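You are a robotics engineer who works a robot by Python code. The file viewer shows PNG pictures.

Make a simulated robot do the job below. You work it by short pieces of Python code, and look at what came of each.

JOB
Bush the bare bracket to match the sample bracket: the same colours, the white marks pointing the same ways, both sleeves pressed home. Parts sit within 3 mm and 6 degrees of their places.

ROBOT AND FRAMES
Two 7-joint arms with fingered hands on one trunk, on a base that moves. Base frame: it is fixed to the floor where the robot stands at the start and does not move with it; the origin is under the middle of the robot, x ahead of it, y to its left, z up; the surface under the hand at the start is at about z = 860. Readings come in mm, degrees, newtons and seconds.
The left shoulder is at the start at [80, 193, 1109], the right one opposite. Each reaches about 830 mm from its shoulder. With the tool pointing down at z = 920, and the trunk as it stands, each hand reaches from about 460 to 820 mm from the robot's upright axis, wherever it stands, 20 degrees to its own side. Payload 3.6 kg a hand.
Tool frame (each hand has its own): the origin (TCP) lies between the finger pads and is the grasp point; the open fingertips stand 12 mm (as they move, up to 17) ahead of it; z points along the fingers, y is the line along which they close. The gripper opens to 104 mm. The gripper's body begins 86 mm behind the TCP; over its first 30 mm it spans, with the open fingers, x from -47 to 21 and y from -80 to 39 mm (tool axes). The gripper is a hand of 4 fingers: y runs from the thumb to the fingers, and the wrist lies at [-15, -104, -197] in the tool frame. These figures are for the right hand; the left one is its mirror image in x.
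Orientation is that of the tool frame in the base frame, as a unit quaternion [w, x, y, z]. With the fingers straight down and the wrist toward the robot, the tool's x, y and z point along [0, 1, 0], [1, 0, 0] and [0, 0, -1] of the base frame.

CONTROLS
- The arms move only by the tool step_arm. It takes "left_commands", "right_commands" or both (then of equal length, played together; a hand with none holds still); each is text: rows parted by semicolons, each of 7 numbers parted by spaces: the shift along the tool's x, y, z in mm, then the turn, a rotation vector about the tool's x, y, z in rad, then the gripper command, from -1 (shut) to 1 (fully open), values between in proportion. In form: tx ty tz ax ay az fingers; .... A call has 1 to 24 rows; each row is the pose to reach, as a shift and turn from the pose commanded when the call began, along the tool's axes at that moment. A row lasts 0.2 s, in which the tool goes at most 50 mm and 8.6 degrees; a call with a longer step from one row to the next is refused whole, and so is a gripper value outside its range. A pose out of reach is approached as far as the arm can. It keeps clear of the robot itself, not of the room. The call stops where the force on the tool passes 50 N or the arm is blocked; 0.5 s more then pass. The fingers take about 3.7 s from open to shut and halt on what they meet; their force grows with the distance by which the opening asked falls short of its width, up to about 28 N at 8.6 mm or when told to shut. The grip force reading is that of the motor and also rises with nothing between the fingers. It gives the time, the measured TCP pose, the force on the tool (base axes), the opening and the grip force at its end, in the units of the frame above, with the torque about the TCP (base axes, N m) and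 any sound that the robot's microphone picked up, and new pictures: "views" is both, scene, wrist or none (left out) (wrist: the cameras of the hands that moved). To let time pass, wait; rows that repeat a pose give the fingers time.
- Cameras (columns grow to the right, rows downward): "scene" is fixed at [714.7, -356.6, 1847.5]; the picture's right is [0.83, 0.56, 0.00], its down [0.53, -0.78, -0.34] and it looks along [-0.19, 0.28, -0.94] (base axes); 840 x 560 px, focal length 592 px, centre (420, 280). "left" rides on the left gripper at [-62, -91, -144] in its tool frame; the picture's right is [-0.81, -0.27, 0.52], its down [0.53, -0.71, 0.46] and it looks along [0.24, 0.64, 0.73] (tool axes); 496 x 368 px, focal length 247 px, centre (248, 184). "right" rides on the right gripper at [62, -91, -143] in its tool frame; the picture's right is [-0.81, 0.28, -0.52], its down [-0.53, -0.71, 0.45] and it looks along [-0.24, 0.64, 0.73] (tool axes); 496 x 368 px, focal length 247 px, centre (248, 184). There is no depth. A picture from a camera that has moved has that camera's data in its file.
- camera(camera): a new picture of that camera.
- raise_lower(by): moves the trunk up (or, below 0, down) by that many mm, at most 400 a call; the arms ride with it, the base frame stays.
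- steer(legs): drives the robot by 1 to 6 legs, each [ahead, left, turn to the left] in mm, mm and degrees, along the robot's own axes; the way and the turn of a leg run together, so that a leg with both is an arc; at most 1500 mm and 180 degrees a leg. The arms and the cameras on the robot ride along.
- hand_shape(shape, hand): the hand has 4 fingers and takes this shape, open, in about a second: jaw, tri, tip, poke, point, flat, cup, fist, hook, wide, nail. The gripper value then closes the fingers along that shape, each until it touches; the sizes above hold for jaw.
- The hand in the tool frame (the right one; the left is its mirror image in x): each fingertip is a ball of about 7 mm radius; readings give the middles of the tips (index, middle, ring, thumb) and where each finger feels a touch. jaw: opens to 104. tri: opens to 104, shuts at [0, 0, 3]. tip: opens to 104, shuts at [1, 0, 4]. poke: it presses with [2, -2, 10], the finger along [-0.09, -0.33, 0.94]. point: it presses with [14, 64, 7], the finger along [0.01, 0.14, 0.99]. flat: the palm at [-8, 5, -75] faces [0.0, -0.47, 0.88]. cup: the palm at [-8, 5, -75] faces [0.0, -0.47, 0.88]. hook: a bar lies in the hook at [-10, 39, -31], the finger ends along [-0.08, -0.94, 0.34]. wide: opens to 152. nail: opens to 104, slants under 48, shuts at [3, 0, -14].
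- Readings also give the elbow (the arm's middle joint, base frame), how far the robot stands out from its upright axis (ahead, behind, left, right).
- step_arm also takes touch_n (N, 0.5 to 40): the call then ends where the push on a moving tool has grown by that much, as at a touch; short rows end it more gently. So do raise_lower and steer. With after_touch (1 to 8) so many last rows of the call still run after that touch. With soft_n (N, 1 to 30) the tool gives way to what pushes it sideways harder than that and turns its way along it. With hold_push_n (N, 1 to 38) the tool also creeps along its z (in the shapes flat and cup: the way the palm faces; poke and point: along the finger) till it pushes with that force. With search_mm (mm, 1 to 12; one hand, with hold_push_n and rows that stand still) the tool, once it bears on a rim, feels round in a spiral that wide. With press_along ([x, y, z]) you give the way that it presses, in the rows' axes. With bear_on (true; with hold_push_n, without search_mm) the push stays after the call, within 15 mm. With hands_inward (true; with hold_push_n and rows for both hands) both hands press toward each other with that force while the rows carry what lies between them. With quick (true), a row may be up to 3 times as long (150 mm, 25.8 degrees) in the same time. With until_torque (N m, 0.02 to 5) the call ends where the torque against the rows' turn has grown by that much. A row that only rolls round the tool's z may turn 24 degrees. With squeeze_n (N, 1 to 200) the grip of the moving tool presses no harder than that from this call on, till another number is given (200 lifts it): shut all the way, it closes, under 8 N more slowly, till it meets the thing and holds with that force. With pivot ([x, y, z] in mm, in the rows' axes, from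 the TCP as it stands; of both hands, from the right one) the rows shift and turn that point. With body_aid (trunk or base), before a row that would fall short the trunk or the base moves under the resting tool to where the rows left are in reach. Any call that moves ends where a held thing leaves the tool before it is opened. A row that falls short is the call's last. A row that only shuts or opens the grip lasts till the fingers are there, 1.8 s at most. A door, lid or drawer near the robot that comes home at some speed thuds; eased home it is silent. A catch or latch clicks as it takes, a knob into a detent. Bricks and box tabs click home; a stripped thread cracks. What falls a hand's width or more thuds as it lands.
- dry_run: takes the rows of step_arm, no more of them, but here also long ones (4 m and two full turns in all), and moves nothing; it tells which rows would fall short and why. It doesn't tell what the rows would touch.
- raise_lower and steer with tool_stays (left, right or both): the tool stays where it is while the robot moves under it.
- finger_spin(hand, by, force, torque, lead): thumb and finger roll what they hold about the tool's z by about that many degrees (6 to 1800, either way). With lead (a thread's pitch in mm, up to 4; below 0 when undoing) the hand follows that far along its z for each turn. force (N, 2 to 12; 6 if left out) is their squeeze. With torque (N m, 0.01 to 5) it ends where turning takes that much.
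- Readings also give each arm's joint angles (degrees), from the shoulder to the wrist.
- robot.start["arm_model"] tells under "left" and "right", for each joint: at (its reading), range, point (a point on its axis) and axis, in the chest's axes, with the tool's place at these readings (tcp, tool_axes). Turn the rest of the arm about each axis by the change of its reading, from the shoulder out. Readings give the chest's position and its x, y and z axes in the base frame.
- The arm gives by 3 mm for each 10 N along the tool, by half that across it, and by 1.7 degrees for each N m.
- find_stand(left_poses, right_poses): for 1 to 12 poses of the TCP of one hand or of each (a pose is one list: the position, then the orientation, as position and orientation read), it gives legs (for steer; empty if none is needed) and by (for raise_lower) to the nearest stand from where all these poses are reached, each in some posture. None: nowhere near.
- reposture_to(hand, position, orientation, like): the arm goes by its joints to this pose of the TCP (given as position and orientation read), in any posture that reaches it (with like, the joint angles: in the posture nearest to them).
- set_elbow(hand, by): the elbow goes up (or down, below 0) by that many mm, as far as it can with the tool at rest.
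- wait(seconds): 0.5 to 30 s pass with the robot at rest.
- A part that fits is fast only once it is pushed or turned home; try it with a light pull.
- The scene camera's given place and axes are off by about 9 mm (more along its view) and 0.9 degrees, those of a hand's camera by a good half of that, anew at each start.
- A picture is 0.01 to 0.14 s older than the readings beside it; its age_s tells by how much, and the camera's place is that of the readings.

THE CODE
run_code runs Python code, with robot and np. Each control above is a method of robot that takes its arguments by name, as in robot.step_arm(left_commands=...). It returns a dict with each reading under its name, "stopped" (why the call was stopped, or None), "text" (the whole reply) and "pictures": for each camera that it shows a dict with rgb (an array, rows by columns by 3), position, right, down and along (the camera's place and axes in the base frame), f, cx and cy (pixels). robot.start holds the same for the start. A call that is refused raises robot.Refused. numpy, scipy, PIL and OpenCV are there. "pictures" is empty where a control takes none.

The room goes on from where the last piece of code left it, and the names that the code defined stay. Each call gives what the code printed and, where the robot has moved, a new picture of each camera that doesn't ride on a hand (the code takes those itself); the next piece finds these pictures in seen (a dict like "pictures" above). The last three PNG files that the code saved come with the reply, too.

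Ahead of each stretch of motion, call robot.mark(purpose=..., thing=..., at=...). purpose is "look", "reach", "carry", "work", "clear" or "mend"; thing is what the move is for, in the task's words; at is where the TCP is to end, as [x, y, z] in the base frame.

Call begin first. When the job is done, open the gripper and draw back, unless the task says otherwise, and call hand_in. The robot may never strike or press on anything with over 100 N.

Request:
begin()

```text
The code runs in /workdir/runs/start0.
time: 0.0
left_position: [467.7, 157.8, 1136.6]
left_orientation: [0.0, 0.707, 0.707, 0.0]
left_contact_force: [-0.3, -0.2, -0.1]
left_wrist_torque: [0.02, -0.02, 0.0]
left_finger_gap: 103.5
left_finger_force: 0.1
left_shape: jaw
left_fingertips: [[-5.8, 57.9, 3.0], [10.9, 58.9, 3.7], [28.0, 60.5, -0.3], [0.2, -58.9, 1.6]]
left_joint angles: [127.9, 44.0, -49.3, 117.6, 77.4, -115.2, 62.8]
left_elbow: [316.9, 394.7, 1152.5]
right_position: [495.9, -296.0, 1149.9]
right_orientation: [0.0, 0.707, 0.707, 0.001]
right_contact_force: [-0.1, 0.2, 0.1]
right_wrist_torque: [-0.01, -0.02, 0.02]
right_finger_gap: 103.8
right_finger_force: 0.0
right_shape: jaw
right_fingertips: [[5.9, 57.3, 2.6], [-10.8, 59.0, 4.3], [-27.7, 59.7, 0.2], [0.5, -59.0, 1.6]]
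right_joint angles: [118.2, 56.2, -34.7, 105.8, -106.8, 113.5, -144.7]
right_elbow: [268.2, -440.2, 1120.6]
trunk travel left (down, up): [-341.0, 195.0]
robot x, y, heading: [0.5, 0.1, -0.0]
stands out: [572.0, 276.0, 469.0, 521.0]
chest position: [63.4, -0.7, 1119.3]
chest axes: [[0.8469, 0.0, -0.5318], [0.0, 1.0, 0.0], [0.5318, 0.0, 0.8469]]
at 0 s; pictures: scene
```

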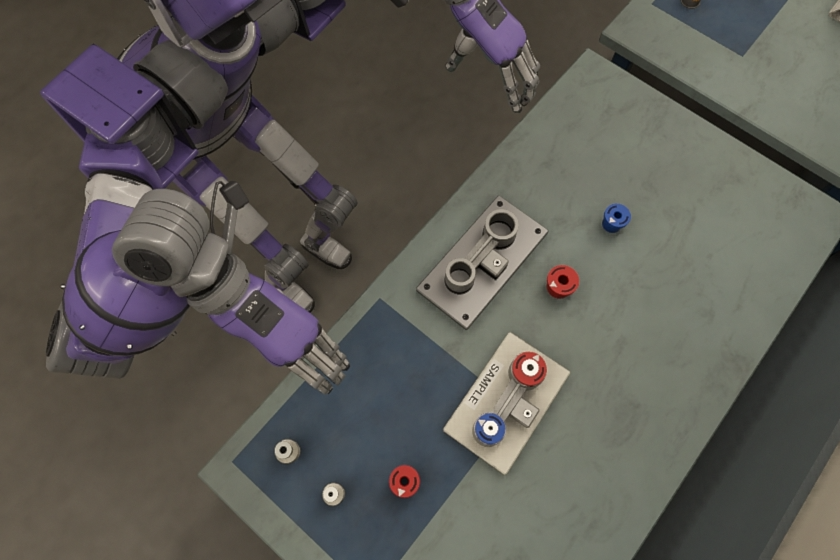

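```python
from PIL import Image
import cv2
print(robot.start.keys())
print(robot.start['arm_model'])
p=robot.start['pictures']['scene']
print({k:v for k,v in p.items() if k!='rgb'})
def crop(pic,box,s,name):
    im=Image.fromarray(pic['rgb'] if isinstance(pic,dict) else pic).crop(box)
    im=im.resize((int(im.width*s),int(im.height*s)),Image.BICUBIC); im.save(name)
crop(p,(400,180,660,340),5,'a.png')
crop(p,(430,320,590,480),7,'b.png')
crop(p,(250,410,450,530),6,'c.png')
```

```text
dict_keys(['stopped', 'text', 'time', 'left_position', 'left_orientation', 'left_contact_force', 'left_wrist_torque', 'left_finger_gap', 'left_finger_force', 'left_shape', 'left_fingertips', 'left_joint angles', 'left_elbow', 'right_position', 'right_orientation', 'right_contact_force', 'right_wrist_torque', 'right_finger_gap', 'right_finger_force', 'right_shape', 'right_fingertips', 'right_joint angles', 'right_elbow', 'trunk travel left (down, up)', 'robot x, y, heading', 'stands out', 'chest position', 'chest axes', 'pictures', 'arm_model'])
{'left': {'at': [127.88, 44.04, -49.27, 117.61, 77.38, -115.17, 62.84], 'range': [[-66.0, 170.0], [-23.0, 147.0], [-147.0, 147.0], [2.0, 144.0], [-164.0, 164.0], [-115.0, 115.0], [-172.0, 172.0]], 'point': [[20.0, 124.6, 0.0], [20.0, 192.6, 0.0], [73.1, 257.7, 41.3], [197.5, 393.6, 162.2], [189.3, 330.0, 234.5], [140.4, 172.4, 340.0], [191.8, 172.4, 320.4]], 'axis': [[0.0, -1.0, 0.0], [-0.6141, 0.0, 0.7893], [-0.5674, -0.6951, -0.4414], [0.8233, -0.4691, -0.3195], [0.2496, 0.8048, -0.5384], [-0.3175, -0.4573, -0.8307], [-0.9341, 0.0001, 0.3569]], 'slides': [False, False, False, False, False, False, False], 'tcp': [333.7, 157.3, 228.4], 'tool_axes': [[-0.0002, 1.0, -0.0009], [0.8472, 0.0006, 0.5312], [0.5312, -0.0007, -0.8472]]}, 'right': {'at': [118.22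, 56.25, -34.67, 105.82, -106.84, 113.49, -144.65], 'range': [[-66.0, 170.0], [-23.0, 147.0], [-147.0, 147.0], [2.0, 144.0], [-164.0, 164.0], [-115.0, 115.0], [-172.0, 172.0]], 'point': [[20.0, -124.6, 0.0], [20.0, -192.6, 0.0], [65.8, -270.4, 24.6], [173.6, -442.8, 109.6], [177.7, -414.7, 202.0], [156.8, -310.7, 366.7], [208.2, -310.7, 347.1]], 'axis': [[0.0, -1.0, 0.0], [0.4728, 0.0, -0.8812], [0.4896, -0.8314, 0.2627], [-0.8715, -0.4569, 0.178], [-0.1066, 0.5308, 0.8408], [-0.2057, 0.8155, -0.541], [0.9347, 0.0, -0.3555]], 'slides': [False, False, False, False, False, False, False], 'tcp': [350.2, -295.8, 255.3], 'tool_axes': [[-0.0001, 1.0, -0.0003], [0.8464, 0.0002, 0.5326], [0.5326, -0.0002, -0.8464]]}}
{'position': array([ 714.7, -356.6, 1847.5]), 'right': array([0.8253, 0.5647, 0.    ]), 'down': array([ 0.531 , -0.776 , -0.3403]), 'along': array([-0.1922,  0.2809, -0.9403]), 'f': 591.6, 'cx': 420.0, 'cy': 280.0, 'age_s': 0.052}
at 0 s; pictures: a.png, b.png, c.png
```

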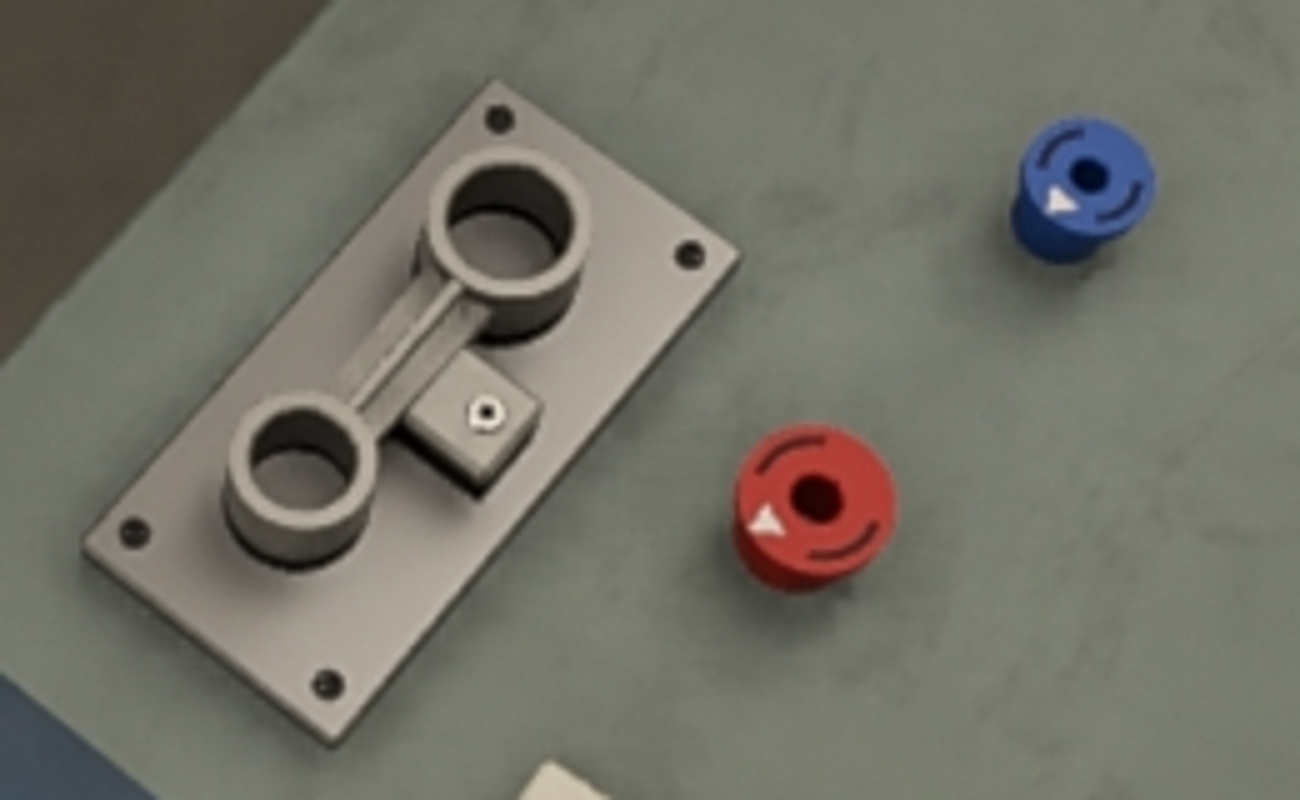

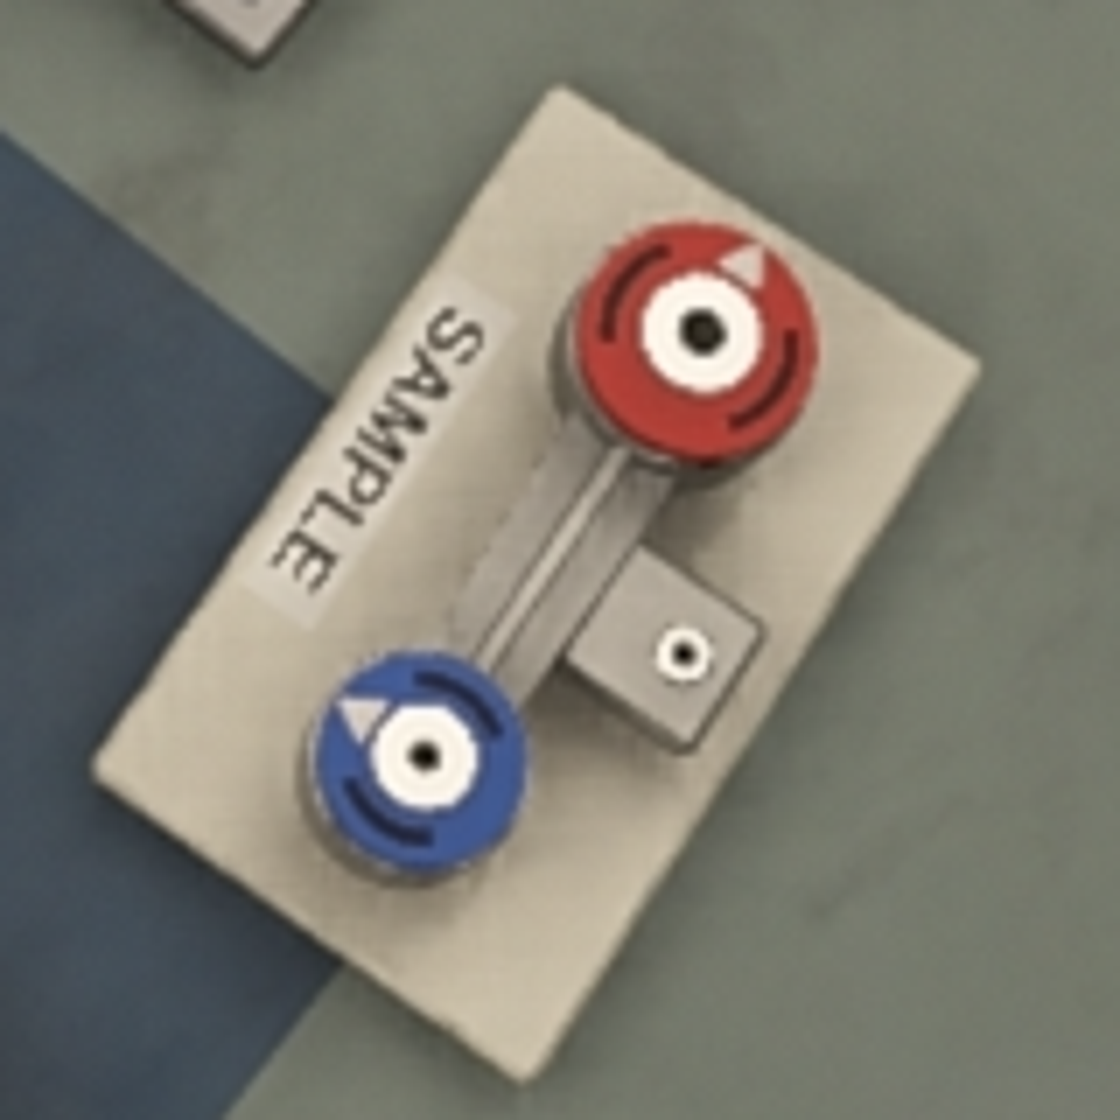

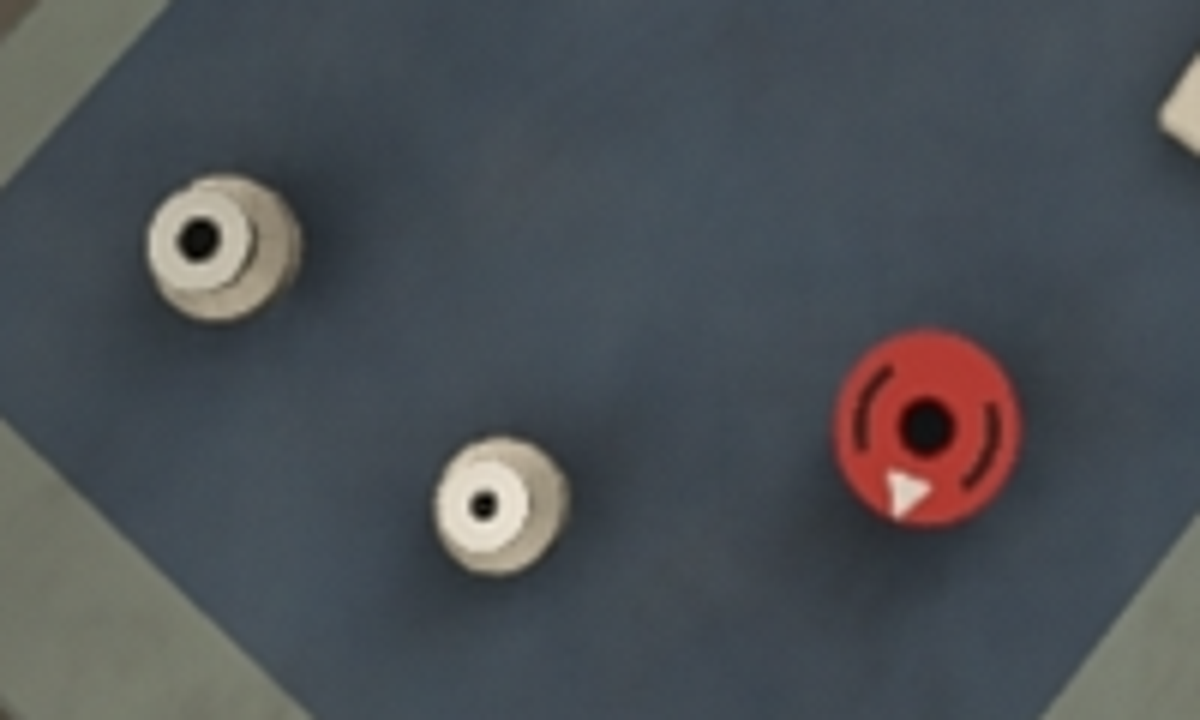

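```python
def grab(cam,n=1):
    ps=[robot.camera(camera=cam)['pictures'][cam] for _ in range(n)]
    p=dict(ps[-1]); p['rgbf']=np.mean([q['rgb'].astype(float) for q in ps],0); p['rgb']=np.clip(p['rgbf']+.5,0,255).astype(np.uint8)
    return p
S0=grab('scene',8); L0=grab('left',3); R0=grab('right',3)
crop(L0,(0,0,496,368),2,'a.png');crop(R0,(0,0,496,368),2,'b.png');crop(S0,(0,0,840,560),2,'c.png')
def ray(p,u,v):
    d=np.array(p['along'])+np.array(p['right'])*(u-p['cx'])/p['f']+np.array(p['down'])*(v-p['cy'])/p['f']
    return d/np.linalg.norm(d)
def hit(p,u,v,z):
    d=ray(p,u,v);o=np.array(p['position']);return o+d*(z-o[2])/d[2]
def proj(p,X):
    d=np.array(X,float)-np.array(p['position']);z=d@np.array(p['along'])
    return np.stack([p['cx']+p['f']*(d@np.array(p['right']))/z,p['cy']+p['f']*(d@np.array(p['down']))/z],-1)
for n,(u,v,z) in dict(big=(502,224.5,905),small=(460.5,272,905),blue=(617.5,215,895),red=(563.3,279.6,895),red2=(404.5,481.2,895),sl1=(283.3,449.8,905),sl2=(330.7,494.3,905),sred=(530.3,367.4,905),sblue=(490.7,428,905)).items():
    print(n,hit(S0,u,v,z).round(1))
for p in (L0,R0): print({k:v for k,v in p.items() if not k.startswith('rgb')})
```

```text
big [582.3  91.6 905. ]
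small [570.8 -24.1 905. ]
blue [741.  228.5 895. ]
red [722.1  67.1 895. ]
red2 [ 684.7 -354.6  895. ]
sl1 [ 505.4 -422.3  905. ]
sl2 [ 604.4 -432.3  905. ]
sred [752.9 -98.2 905. ]
sblue [ 750.8 -214.8  905. ]
{'position': array([ 377. ,   95.3, 1278.9]), 'right': array([-0.2747, -0.8116, -0.5157]), 'down': array([-0.7135,  0.5315, -0.4565]), 'along': array([ 0.6445,  0.2426, -0.7251]), 'f': 246.8, 'cx': 248.0, 'cy': 184.0, 'age_s': 0.019}
{'position': array([ 403.7, -234.3, 1293.2]), 'right': array([ 0.2737, -0.8101,  0.5185]), 'down': array([-0.7138, -0.5323, -0.4551]), 'along': array([ 0.6447, -0.2455, -0.7239]), 'f': 246.8, 'cx': 248.0, 'cy': 184.0, 'age_s': 0.034}
at 0 s; pictures: a.png, b.png, c.png
```

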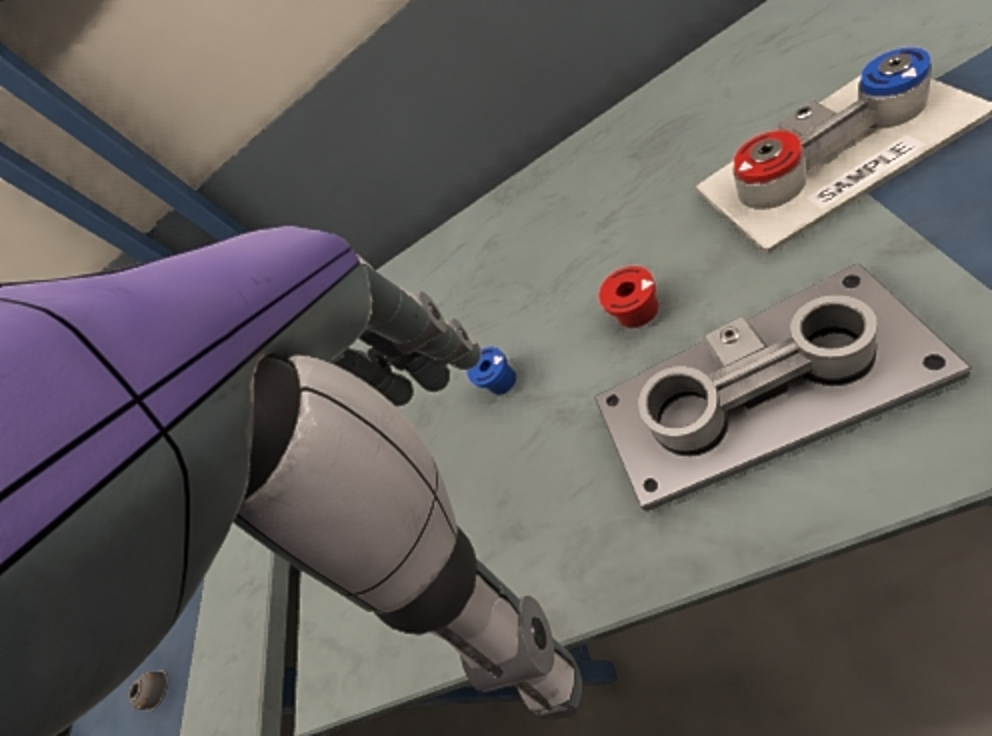

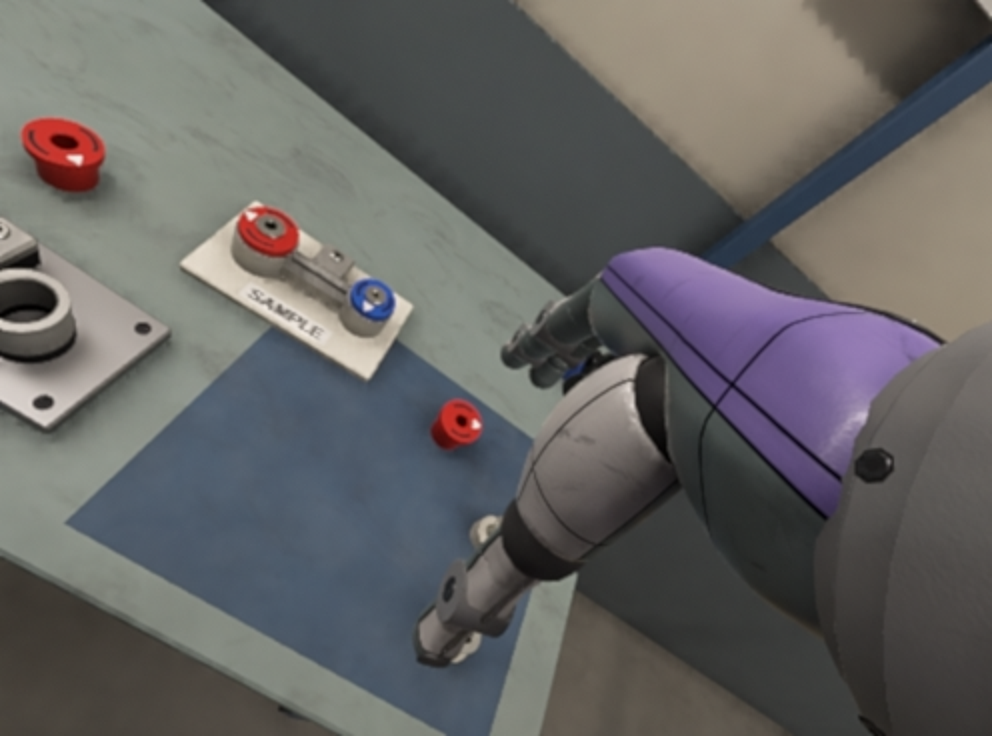

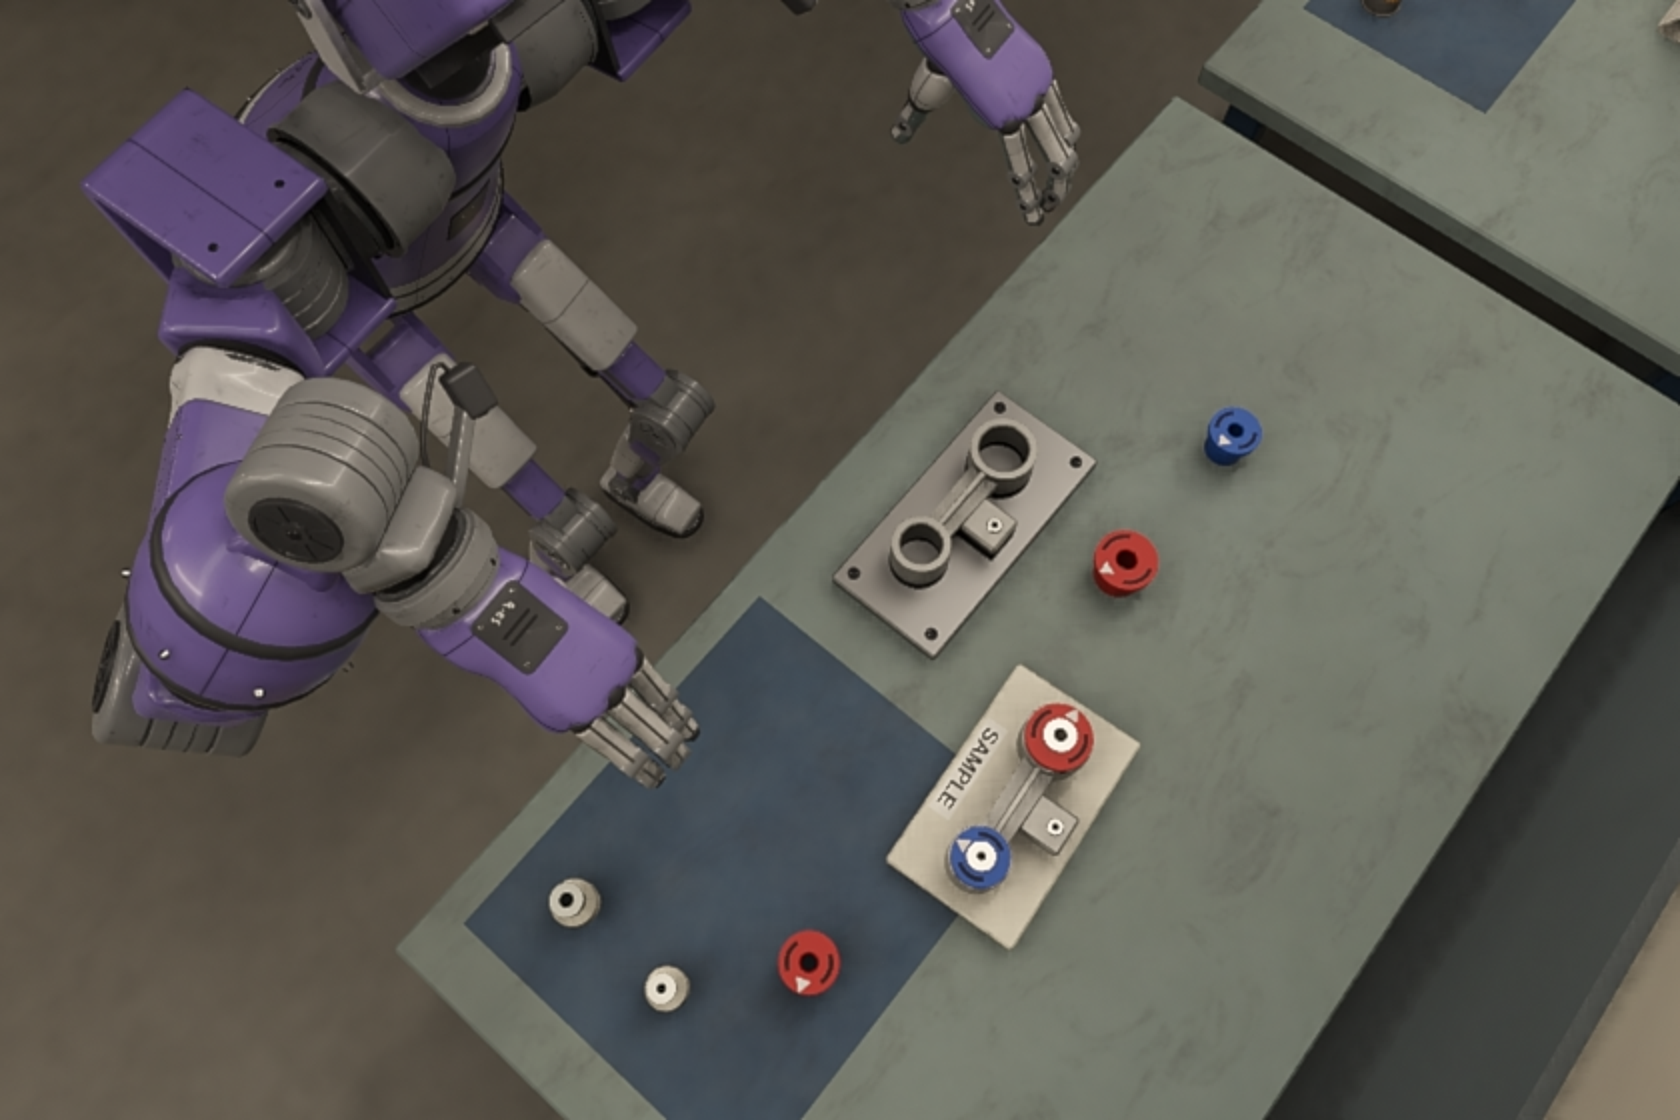

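```python
crop(L0,(220,120,496,270),5,'a.png');crop(L0,(336,10,496,130),8,'b.png');crop(R0,(0,40,310,240),4.5,'c.png')
```

```text
at 0 s; pictures: a.png, b.png, c.png
```

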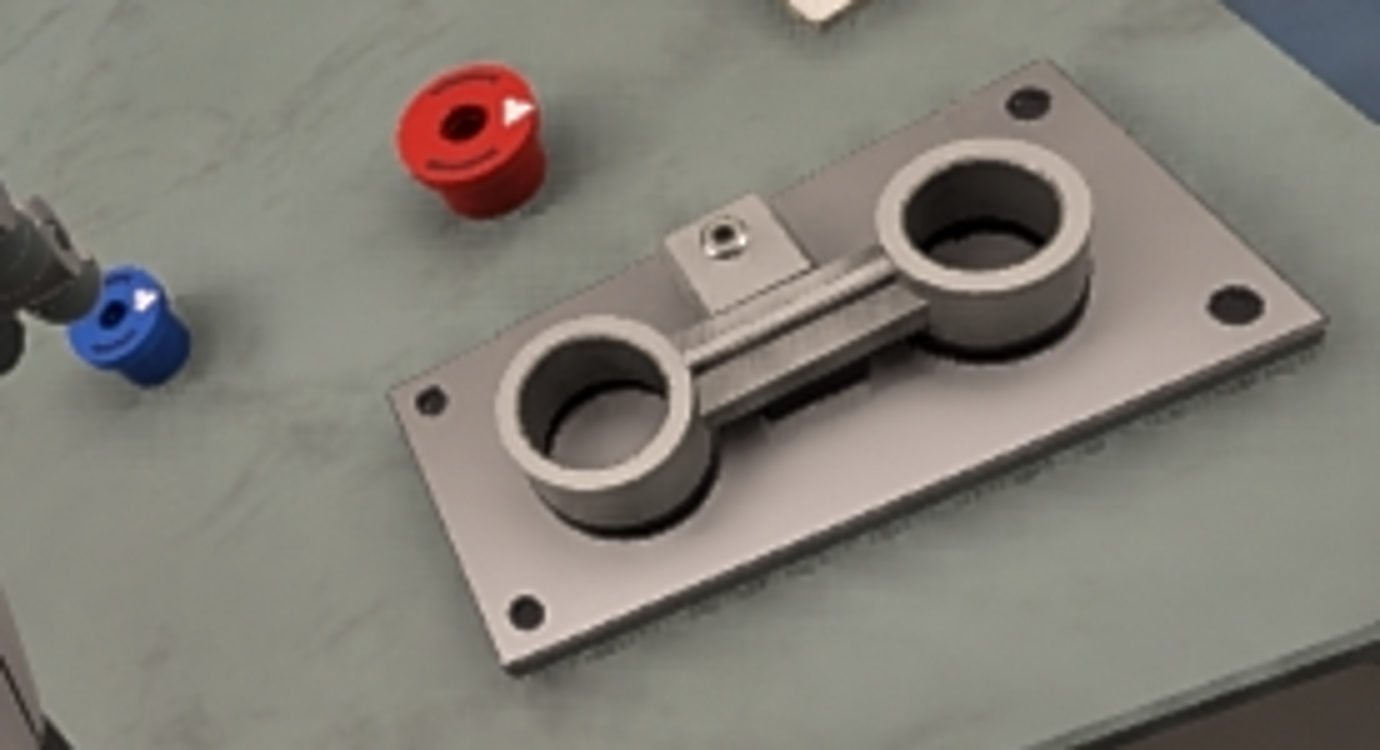

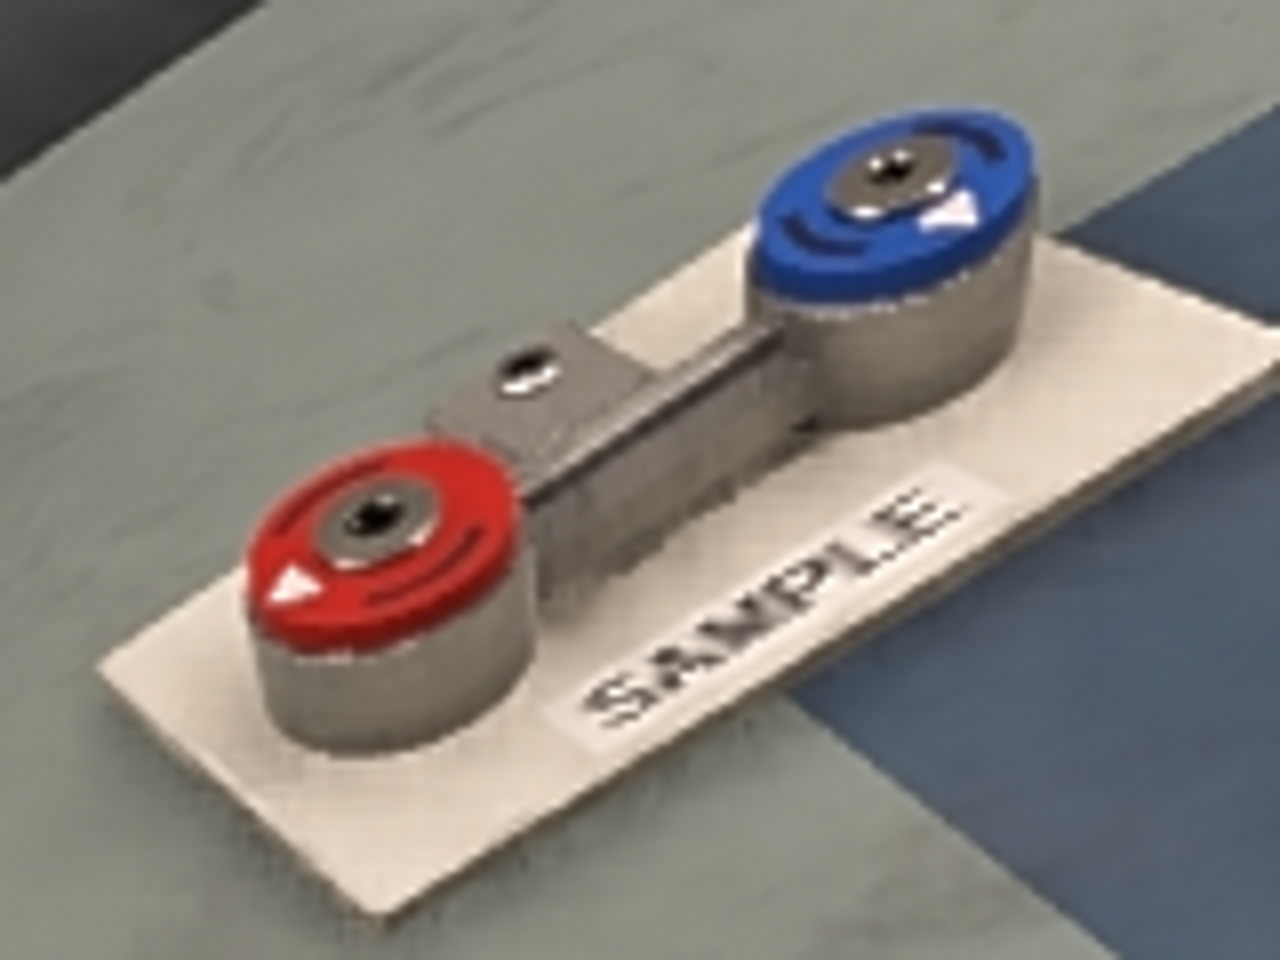

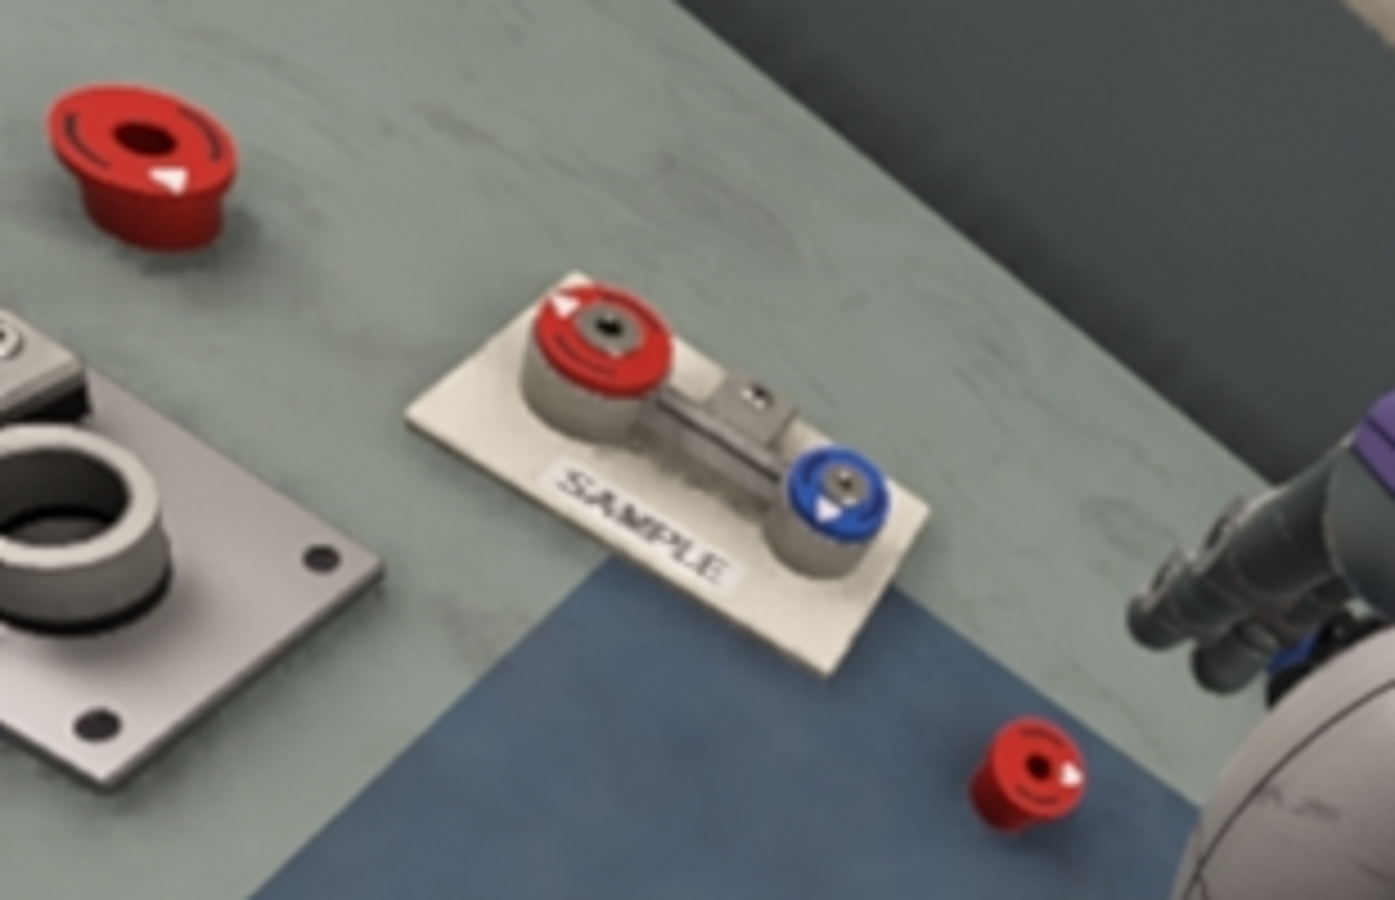

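```python
from scipy.spatial.transform import Rotation as Rot
from scipy.optimize import least_squares
PICS={'S0':(S0,'scene'),'L0':(L0,'left'),'R0':(R0,'right')}
OBS={}
def add(pn,off,s,**kw):
    for k,(x,y) in kw.items(): OBS[(pn,k)]=np.array([off[0]+x/s,off[1]+y/s])
add('S0',(400,180),5,sNL=(499,118),sFL=(690,255),sNR=(134,533),sFR=(328,685),bolt=(486,412),big=(510,222),small=(303,460),blue=(1088,175),red=(816,498))
add('S0',(430,320),7,sred=(703,332),sblue=(425,756),sbolt=(684,654),cNL=(558,84),cFL=(981,363),cNR=(92,767),cFR=(524,1083))
add('S0',(250,410),6,red2=(927,427))
add('S0',(0,0),2,mat=(760,597))
add('L0',(220,120),5,sNL=(526,612),sFL=(430,400),sNR=(1236,304),sFR=(1028,102),bolt=(723,235),big=(594,402),small=(983,213),blue=(114,313),red=(464,122))
add('L0',(336,10),8,sred=(377,515),sblue=(891,171),sbolt=(528,366),cFL=(96,667),cNL=(378,914))
add('R0',(0,40),4.5,red=(145,138),sred=(608,326),sblue=(844,483),sbolt=(758,392),cNL=(405,413),cFL=(577,270),cFR=(930,511),cNR=(828,674),sFR=(321,558),sNR=(97,724),red2=(1038,767))
add('R0',(0,0),2,mat=(66,522))
CAL={c:np.zeros(6) for c in ('scene','left','right')}
def corr(p,c,cal=None):
    x=(cal or CAL)[c]
    M=np.stack([p['right'],p['down'],p['along']],1).astype(float)
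    U,_,Vt=np.linalg.svd(M);M=U@Vt
    q=dict(p);q['position']=np.array(p['position'])+M@x[:3]
    M2=M@Rot.from_rotvec(np.radians(x[3:])).as_matrix()
    q['right'],q['down'],q['along']=M2.T
    return q
def C(pn): return corr(*PICS[pn])
def tri(lst):
    A=np.zeros((3,3));b=np.zeros(3)
    for p,uv in lst:
        d=ray(p,*uv);P=np.eye(3)-np.outer(d,d);A+=P;b+=P@p['position']
    return np.linalg.solve(A,b)
PT={}
def BA(verbose=True,sig=0.35):
    names=sorted({k for _,k in OBS});names=[n for n in names if sum(k==n for _,k in OBS)>1]
    x0=np.concatenate([CAL[c] for c in ('scene','left','right')]+[tri([(C(pn),uv) for (pn,k),uv in OBS.items() if k==n]) for n in names])
    keys=[k for k in OBS if k[1] in names]
    def res(x):
        cal={c:x[6*i:6*i+6] for i,c in enumerate(('scene','left','right'))}
        cs={pn:corr(p,c,cal) for pn,(p,c) in PICS.items()}
        P={n:x[18+3*i:21+3*i] for i,n in enumerate(names)}
        r=[(proj(cs[pn],P[k])-OBS[(pn,k)])/sig for pn,k in keys]
        r+=[cal['scene']/[5,5,9,.5,.5,.5],cal['left']/[3,3,3,.3,.3,.3],cal['right']/[3,3,3,.3,.3,.3]]
        return np.concatenate(r)
    s=least_squares(res,x0,loss='soft_l1',f_scale=2)
    cov=np.linalg.inv(s.jac.T@s.jac);sd=np.sqrt(np.diag(cov))
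    for i,c in enumerate(('scene','left','right')): CAL[c]=s.x[6*i:6*i+6]; print(c,CAL[c].round(2),sd[6*i:6*i+6].round(2))
    for i,n in enumerate(names):
        PT[n]=s.x[18+3*i:21+3*i]
        if verbose: print(n,PT[n].round(1),sd[18+3*i:21+3*i].round(1))
    r=s.fun[:2*len(keys)].reshape(-1,2)*sig
    print('rms',np.sqrt((r**2).mean()),[(k,e.round(1)) for k,e in zip(keys,r) if np.linalg.norm(e)>0.9])
BA()
```

```text
scene [-3.15 -0.99 -2.09  0.12 -0.31 -0.55] [4.24 4.27 6.8  0.28 0.27 0.23]
left [ 2.02  0.39 11.34 -0.09  0.12  0.09] [2.7  2.67 4.44 0.25 0.25 0.21]
right [ 1.68 -1.27 -6.85  0.17 -0.18  0.13] [2.64 2.56 4.21 0.25 0.26 0.22]
big [571.9  88.7 908.5] [4.3 3.3 6.4]
blue [729.7 232.2 890.9] [5.7 4.5 6.8]
bolt [603.1  26.7 901.7] [4.5 3.  6.4]
cFL [805.5 -54.  860.5] [6.2 3.1 7. ]
cFR [ 803.2 -256.4  858.5] [6.1 3.5 7. ]
cNL [685.2 -54.  861.1] [5.1 2.9 6.8]
cNR [ 683.4 -255.   859.8] [5.1 3.4 6.8]
mat [ 463.7 -130.9  851.4] [3.8 2.8 7.5]
red [712.2  69.3 890.3] [5.3 3.3 6.6]
red2 [ 679.2 -355.7  889.8] [4.9 4.  6.4]
sFL [627.  135.5 867. ] [4.9 3.7 7. ]
sFR [608.9 -76.2 866.6] [4.5 2.8 6.7]
sNL [540.  142.6 867. ] [4.3 3.7 7.2]
sNR [522.1 -69.1 867.6] [4.  2.7 6.6]
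sblue [ 744.2 -215.2  907.7] [5.4 3.1 6.4]
sbolt [ 780.8 -158.8  886.1] [5.8 3.  6.6]
small [562.1 -27.5 909.7] [4.2 2.7 6.2]
sred [744.7 -99.3 908.9] [5.5 2.8 6.3]
rms 0.11673638001532424 []
at 0 s; pictures: none, as the robot has not moved
```

```python
def rect(p,c,half=40,s=6):
    n=int(2*half*s);g=(np.arange(n)+.5)/s-half
    # picture up = +x, left = +y
    X=np.stack([c[0]-g[:,None]+0*g[None,:],c[1]-g[None,:]+0*g[:,None],np.full((n,n),c[2])],-1)
    uv=proj(p,X)-.5
    return cv2.remap(p['rgb'],uv[...,0].astype(np.float32),uv[...,1].astype(np.float32),cv2.INTER_CUBIC)
def grid(im,s=6,step=10):
    im=im.copy();n=im.shape[0]
    for k in range(-10,11):
        t=int(n/2+k*step*s)
        if 0<=t<n:
            cv2.line(im,(t,n//2-4),(t,n//2+4),(0,255,0),1);cv2.line(im,(n//2-4,t),(n//2+4,t),(0,255,0),1)
    return im
def sheet(rows,name):
    Image.fromarray(np.vstack([np.hstack(r) for r in rows])).save(name)
sheet([[grid(rect(C(pn),PT[k],35)) for k in ('red','blue','sred','sblue')] for pn in ('S0','L0')],'a.png')
PT['sl1']=hit(C('S0'),283.3,449.8,895);PT['sl2']=hit(C('S0'),330.7,494.3,895)
sheet([[grid(rect(C('S0'),PT[k],35)) for k in ('big','small','red2','sl1')],[grid(rect(C(pn),PT[k],35)) for pn,k in (('L0','big'),('L0','small'),('R0','red2'),('S0','sl2'))]],'b.png')
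print(PT['sl1'],PT['sl2'])
```

```text
[ 497.97673285 -426.40551323  895.        ] [ 598.48940466 -435.48674445  895.        ]
at 0 s; pictures: a.png, b.png
```

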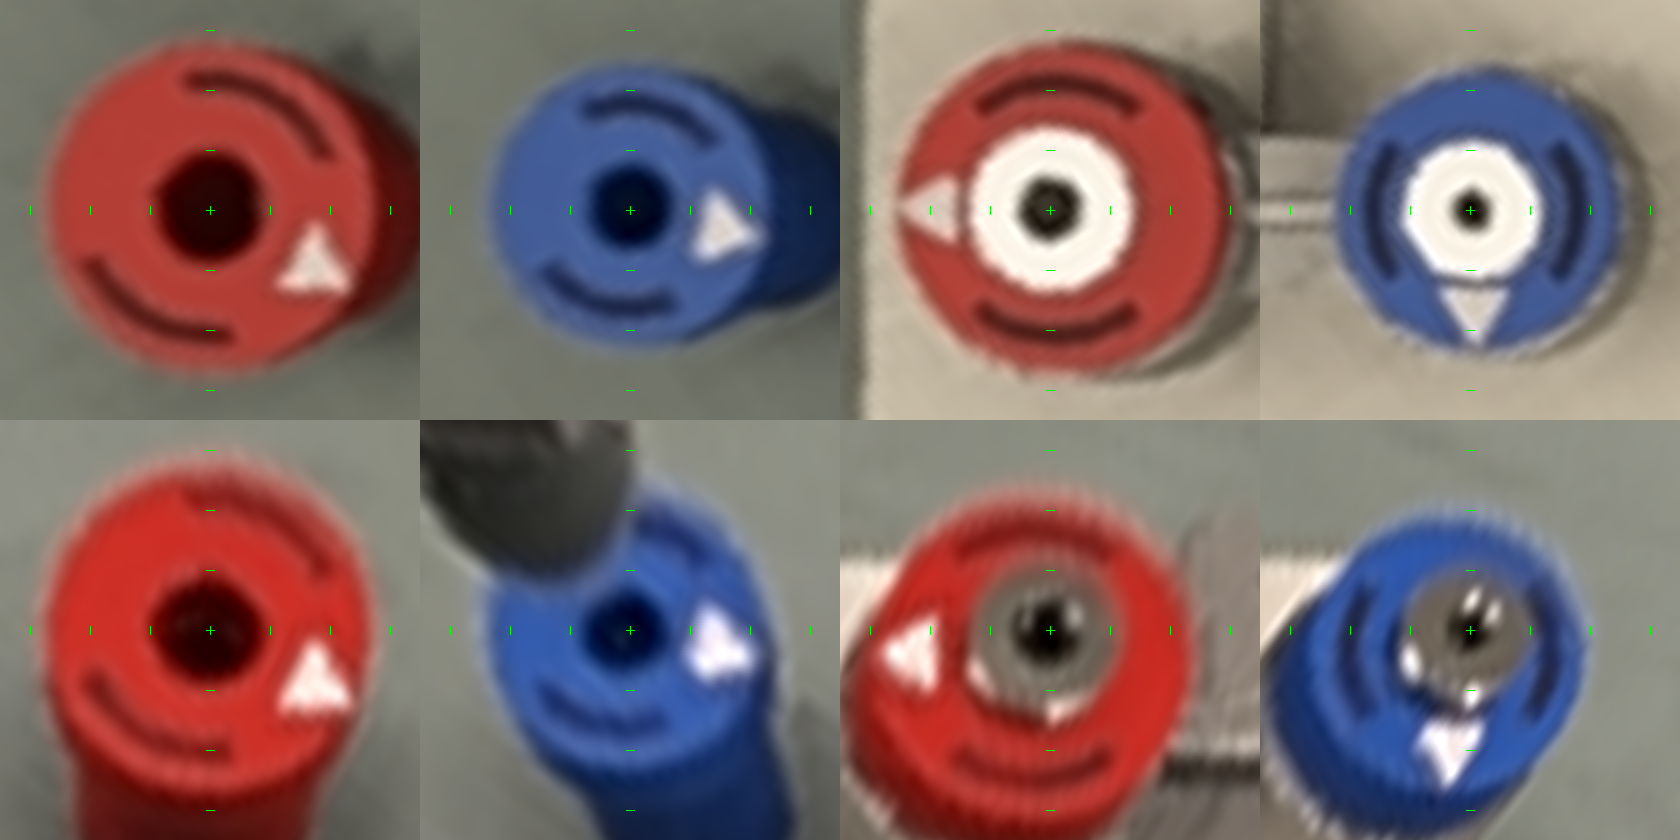

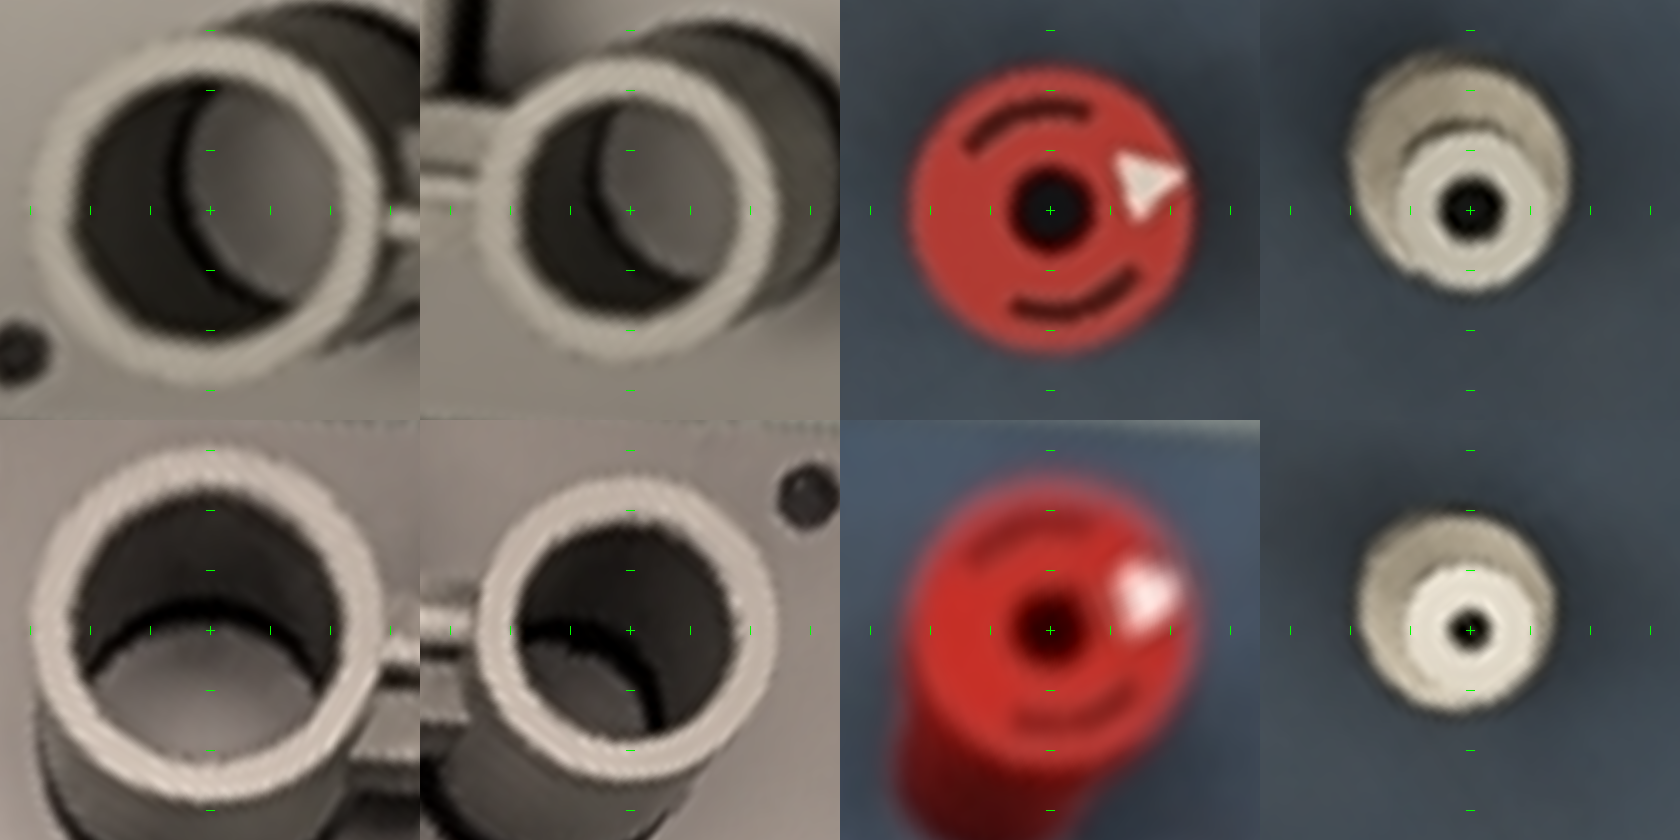

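```python
Rd=np.array([[0,1,0],[1,0,0],[0,0,-1.]])
def RY(psi): return Rot.from_euler('z',psi,degrees=True).as_matrix()@Rd
def q2R(q): return Rot.from_quat([q[1],q[2],q[3],q[0]]).as_matrix()
def R2q(R):
    q=Rot.from_matrix(R).as_quat();return [q[3],q[0],q[1],q[2]]
st=robot.start
CMD={h:(np.array(st[h+'_position']),q2R(st[h+'_orientation'])) for h in ('left','right')}
def rows(h,poses,base=None):
    p0,R0_=base or CMD[h];out=[]
    for p,R,g in poses:
        t=R0_.T@(np.array(p)-p0);a=Rot.from_matrix(R0_.T@R).as_rotvec()
        out.append(' '.join('%.2f'%v for v in t)+' '+' '.join('%.5f'%v for v in a)+' %.3f'%g)
    return '; '.join(out)
for psi in (90,70,50,30,10):
    P=[([712,69,960],RY(psi),1),([712,69,893],RY(psi),1),([712,69,965],RY(psi),0),([640,80,965],RY(psi-78),0),([572,89,965],RY(psi-156),0),([572,89,915],RY(psi-156),0)]
    r=robot.dry_run(left_commands=rows('left',P));print(psi,r['text'],'\n')
print(r.keys())
```

```text
90 left hand would fall short: row 1, 2, 3, 4 (row 1: the arm is stretched; short by 44.0 mm and 12.0 degrees; another posture of the arm reaches the last pose; with body_aid the robot looks for a place from which the rows are in reach)
left fingertips at the last pose, as now bent (base frame): [[590.0, 33.0, 911.0], [606.0, 39.0, 910.0], [622.0, 45.0, 914.0], [548.0, 142.0, 912.0]] 

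70 left hand would fall short: row 1, 2, 3 (row 1: the arm is stretched; short by 17.0 mm and 4.0 degrees; another posture of the arm reaches the last pose; with body_aid the robot looks for a place from which the rows are in reach)
left fingertips at the last pose, as now bent (base frame): [[570.0, 30.0, 911.0], [587.0, 30.0, 910.0], [604.0, 31.0, 914.0], [567.0, 147.0, 912.0]] 

50 every row is in reach
left fingertips at the last pose, as now bent (base frame): [[550.0, 34.0, 911.0], [566.0, 29.0, 910.0], [582.0, 23.0, 914.0], [588.0, 145.0, 912.0]] 

30 every row is in reach
left fingertips at the last pose, as now bent (base frame): [[533.0, 45.0, 911.0], [546.0, 34.0, 910.0], [559.0, 23.0, 914.0], [606.0, 136.0, 912.0]] 

10 every row is in reach
left fingertips at the last pose, as now bent (base frame): [[520.0, 61.0, 911.0], [529.0, 46.0, 910.0], [538.0, 32.0, 914.0], [621.0, 121.0, 912.0]] 

dict_keys(['stopped', 'text', 'every row is in reach', 'left fingertips at the last pose, as now bent (base frame)', 'pictures'])
at 0 s; pictures: scene
```

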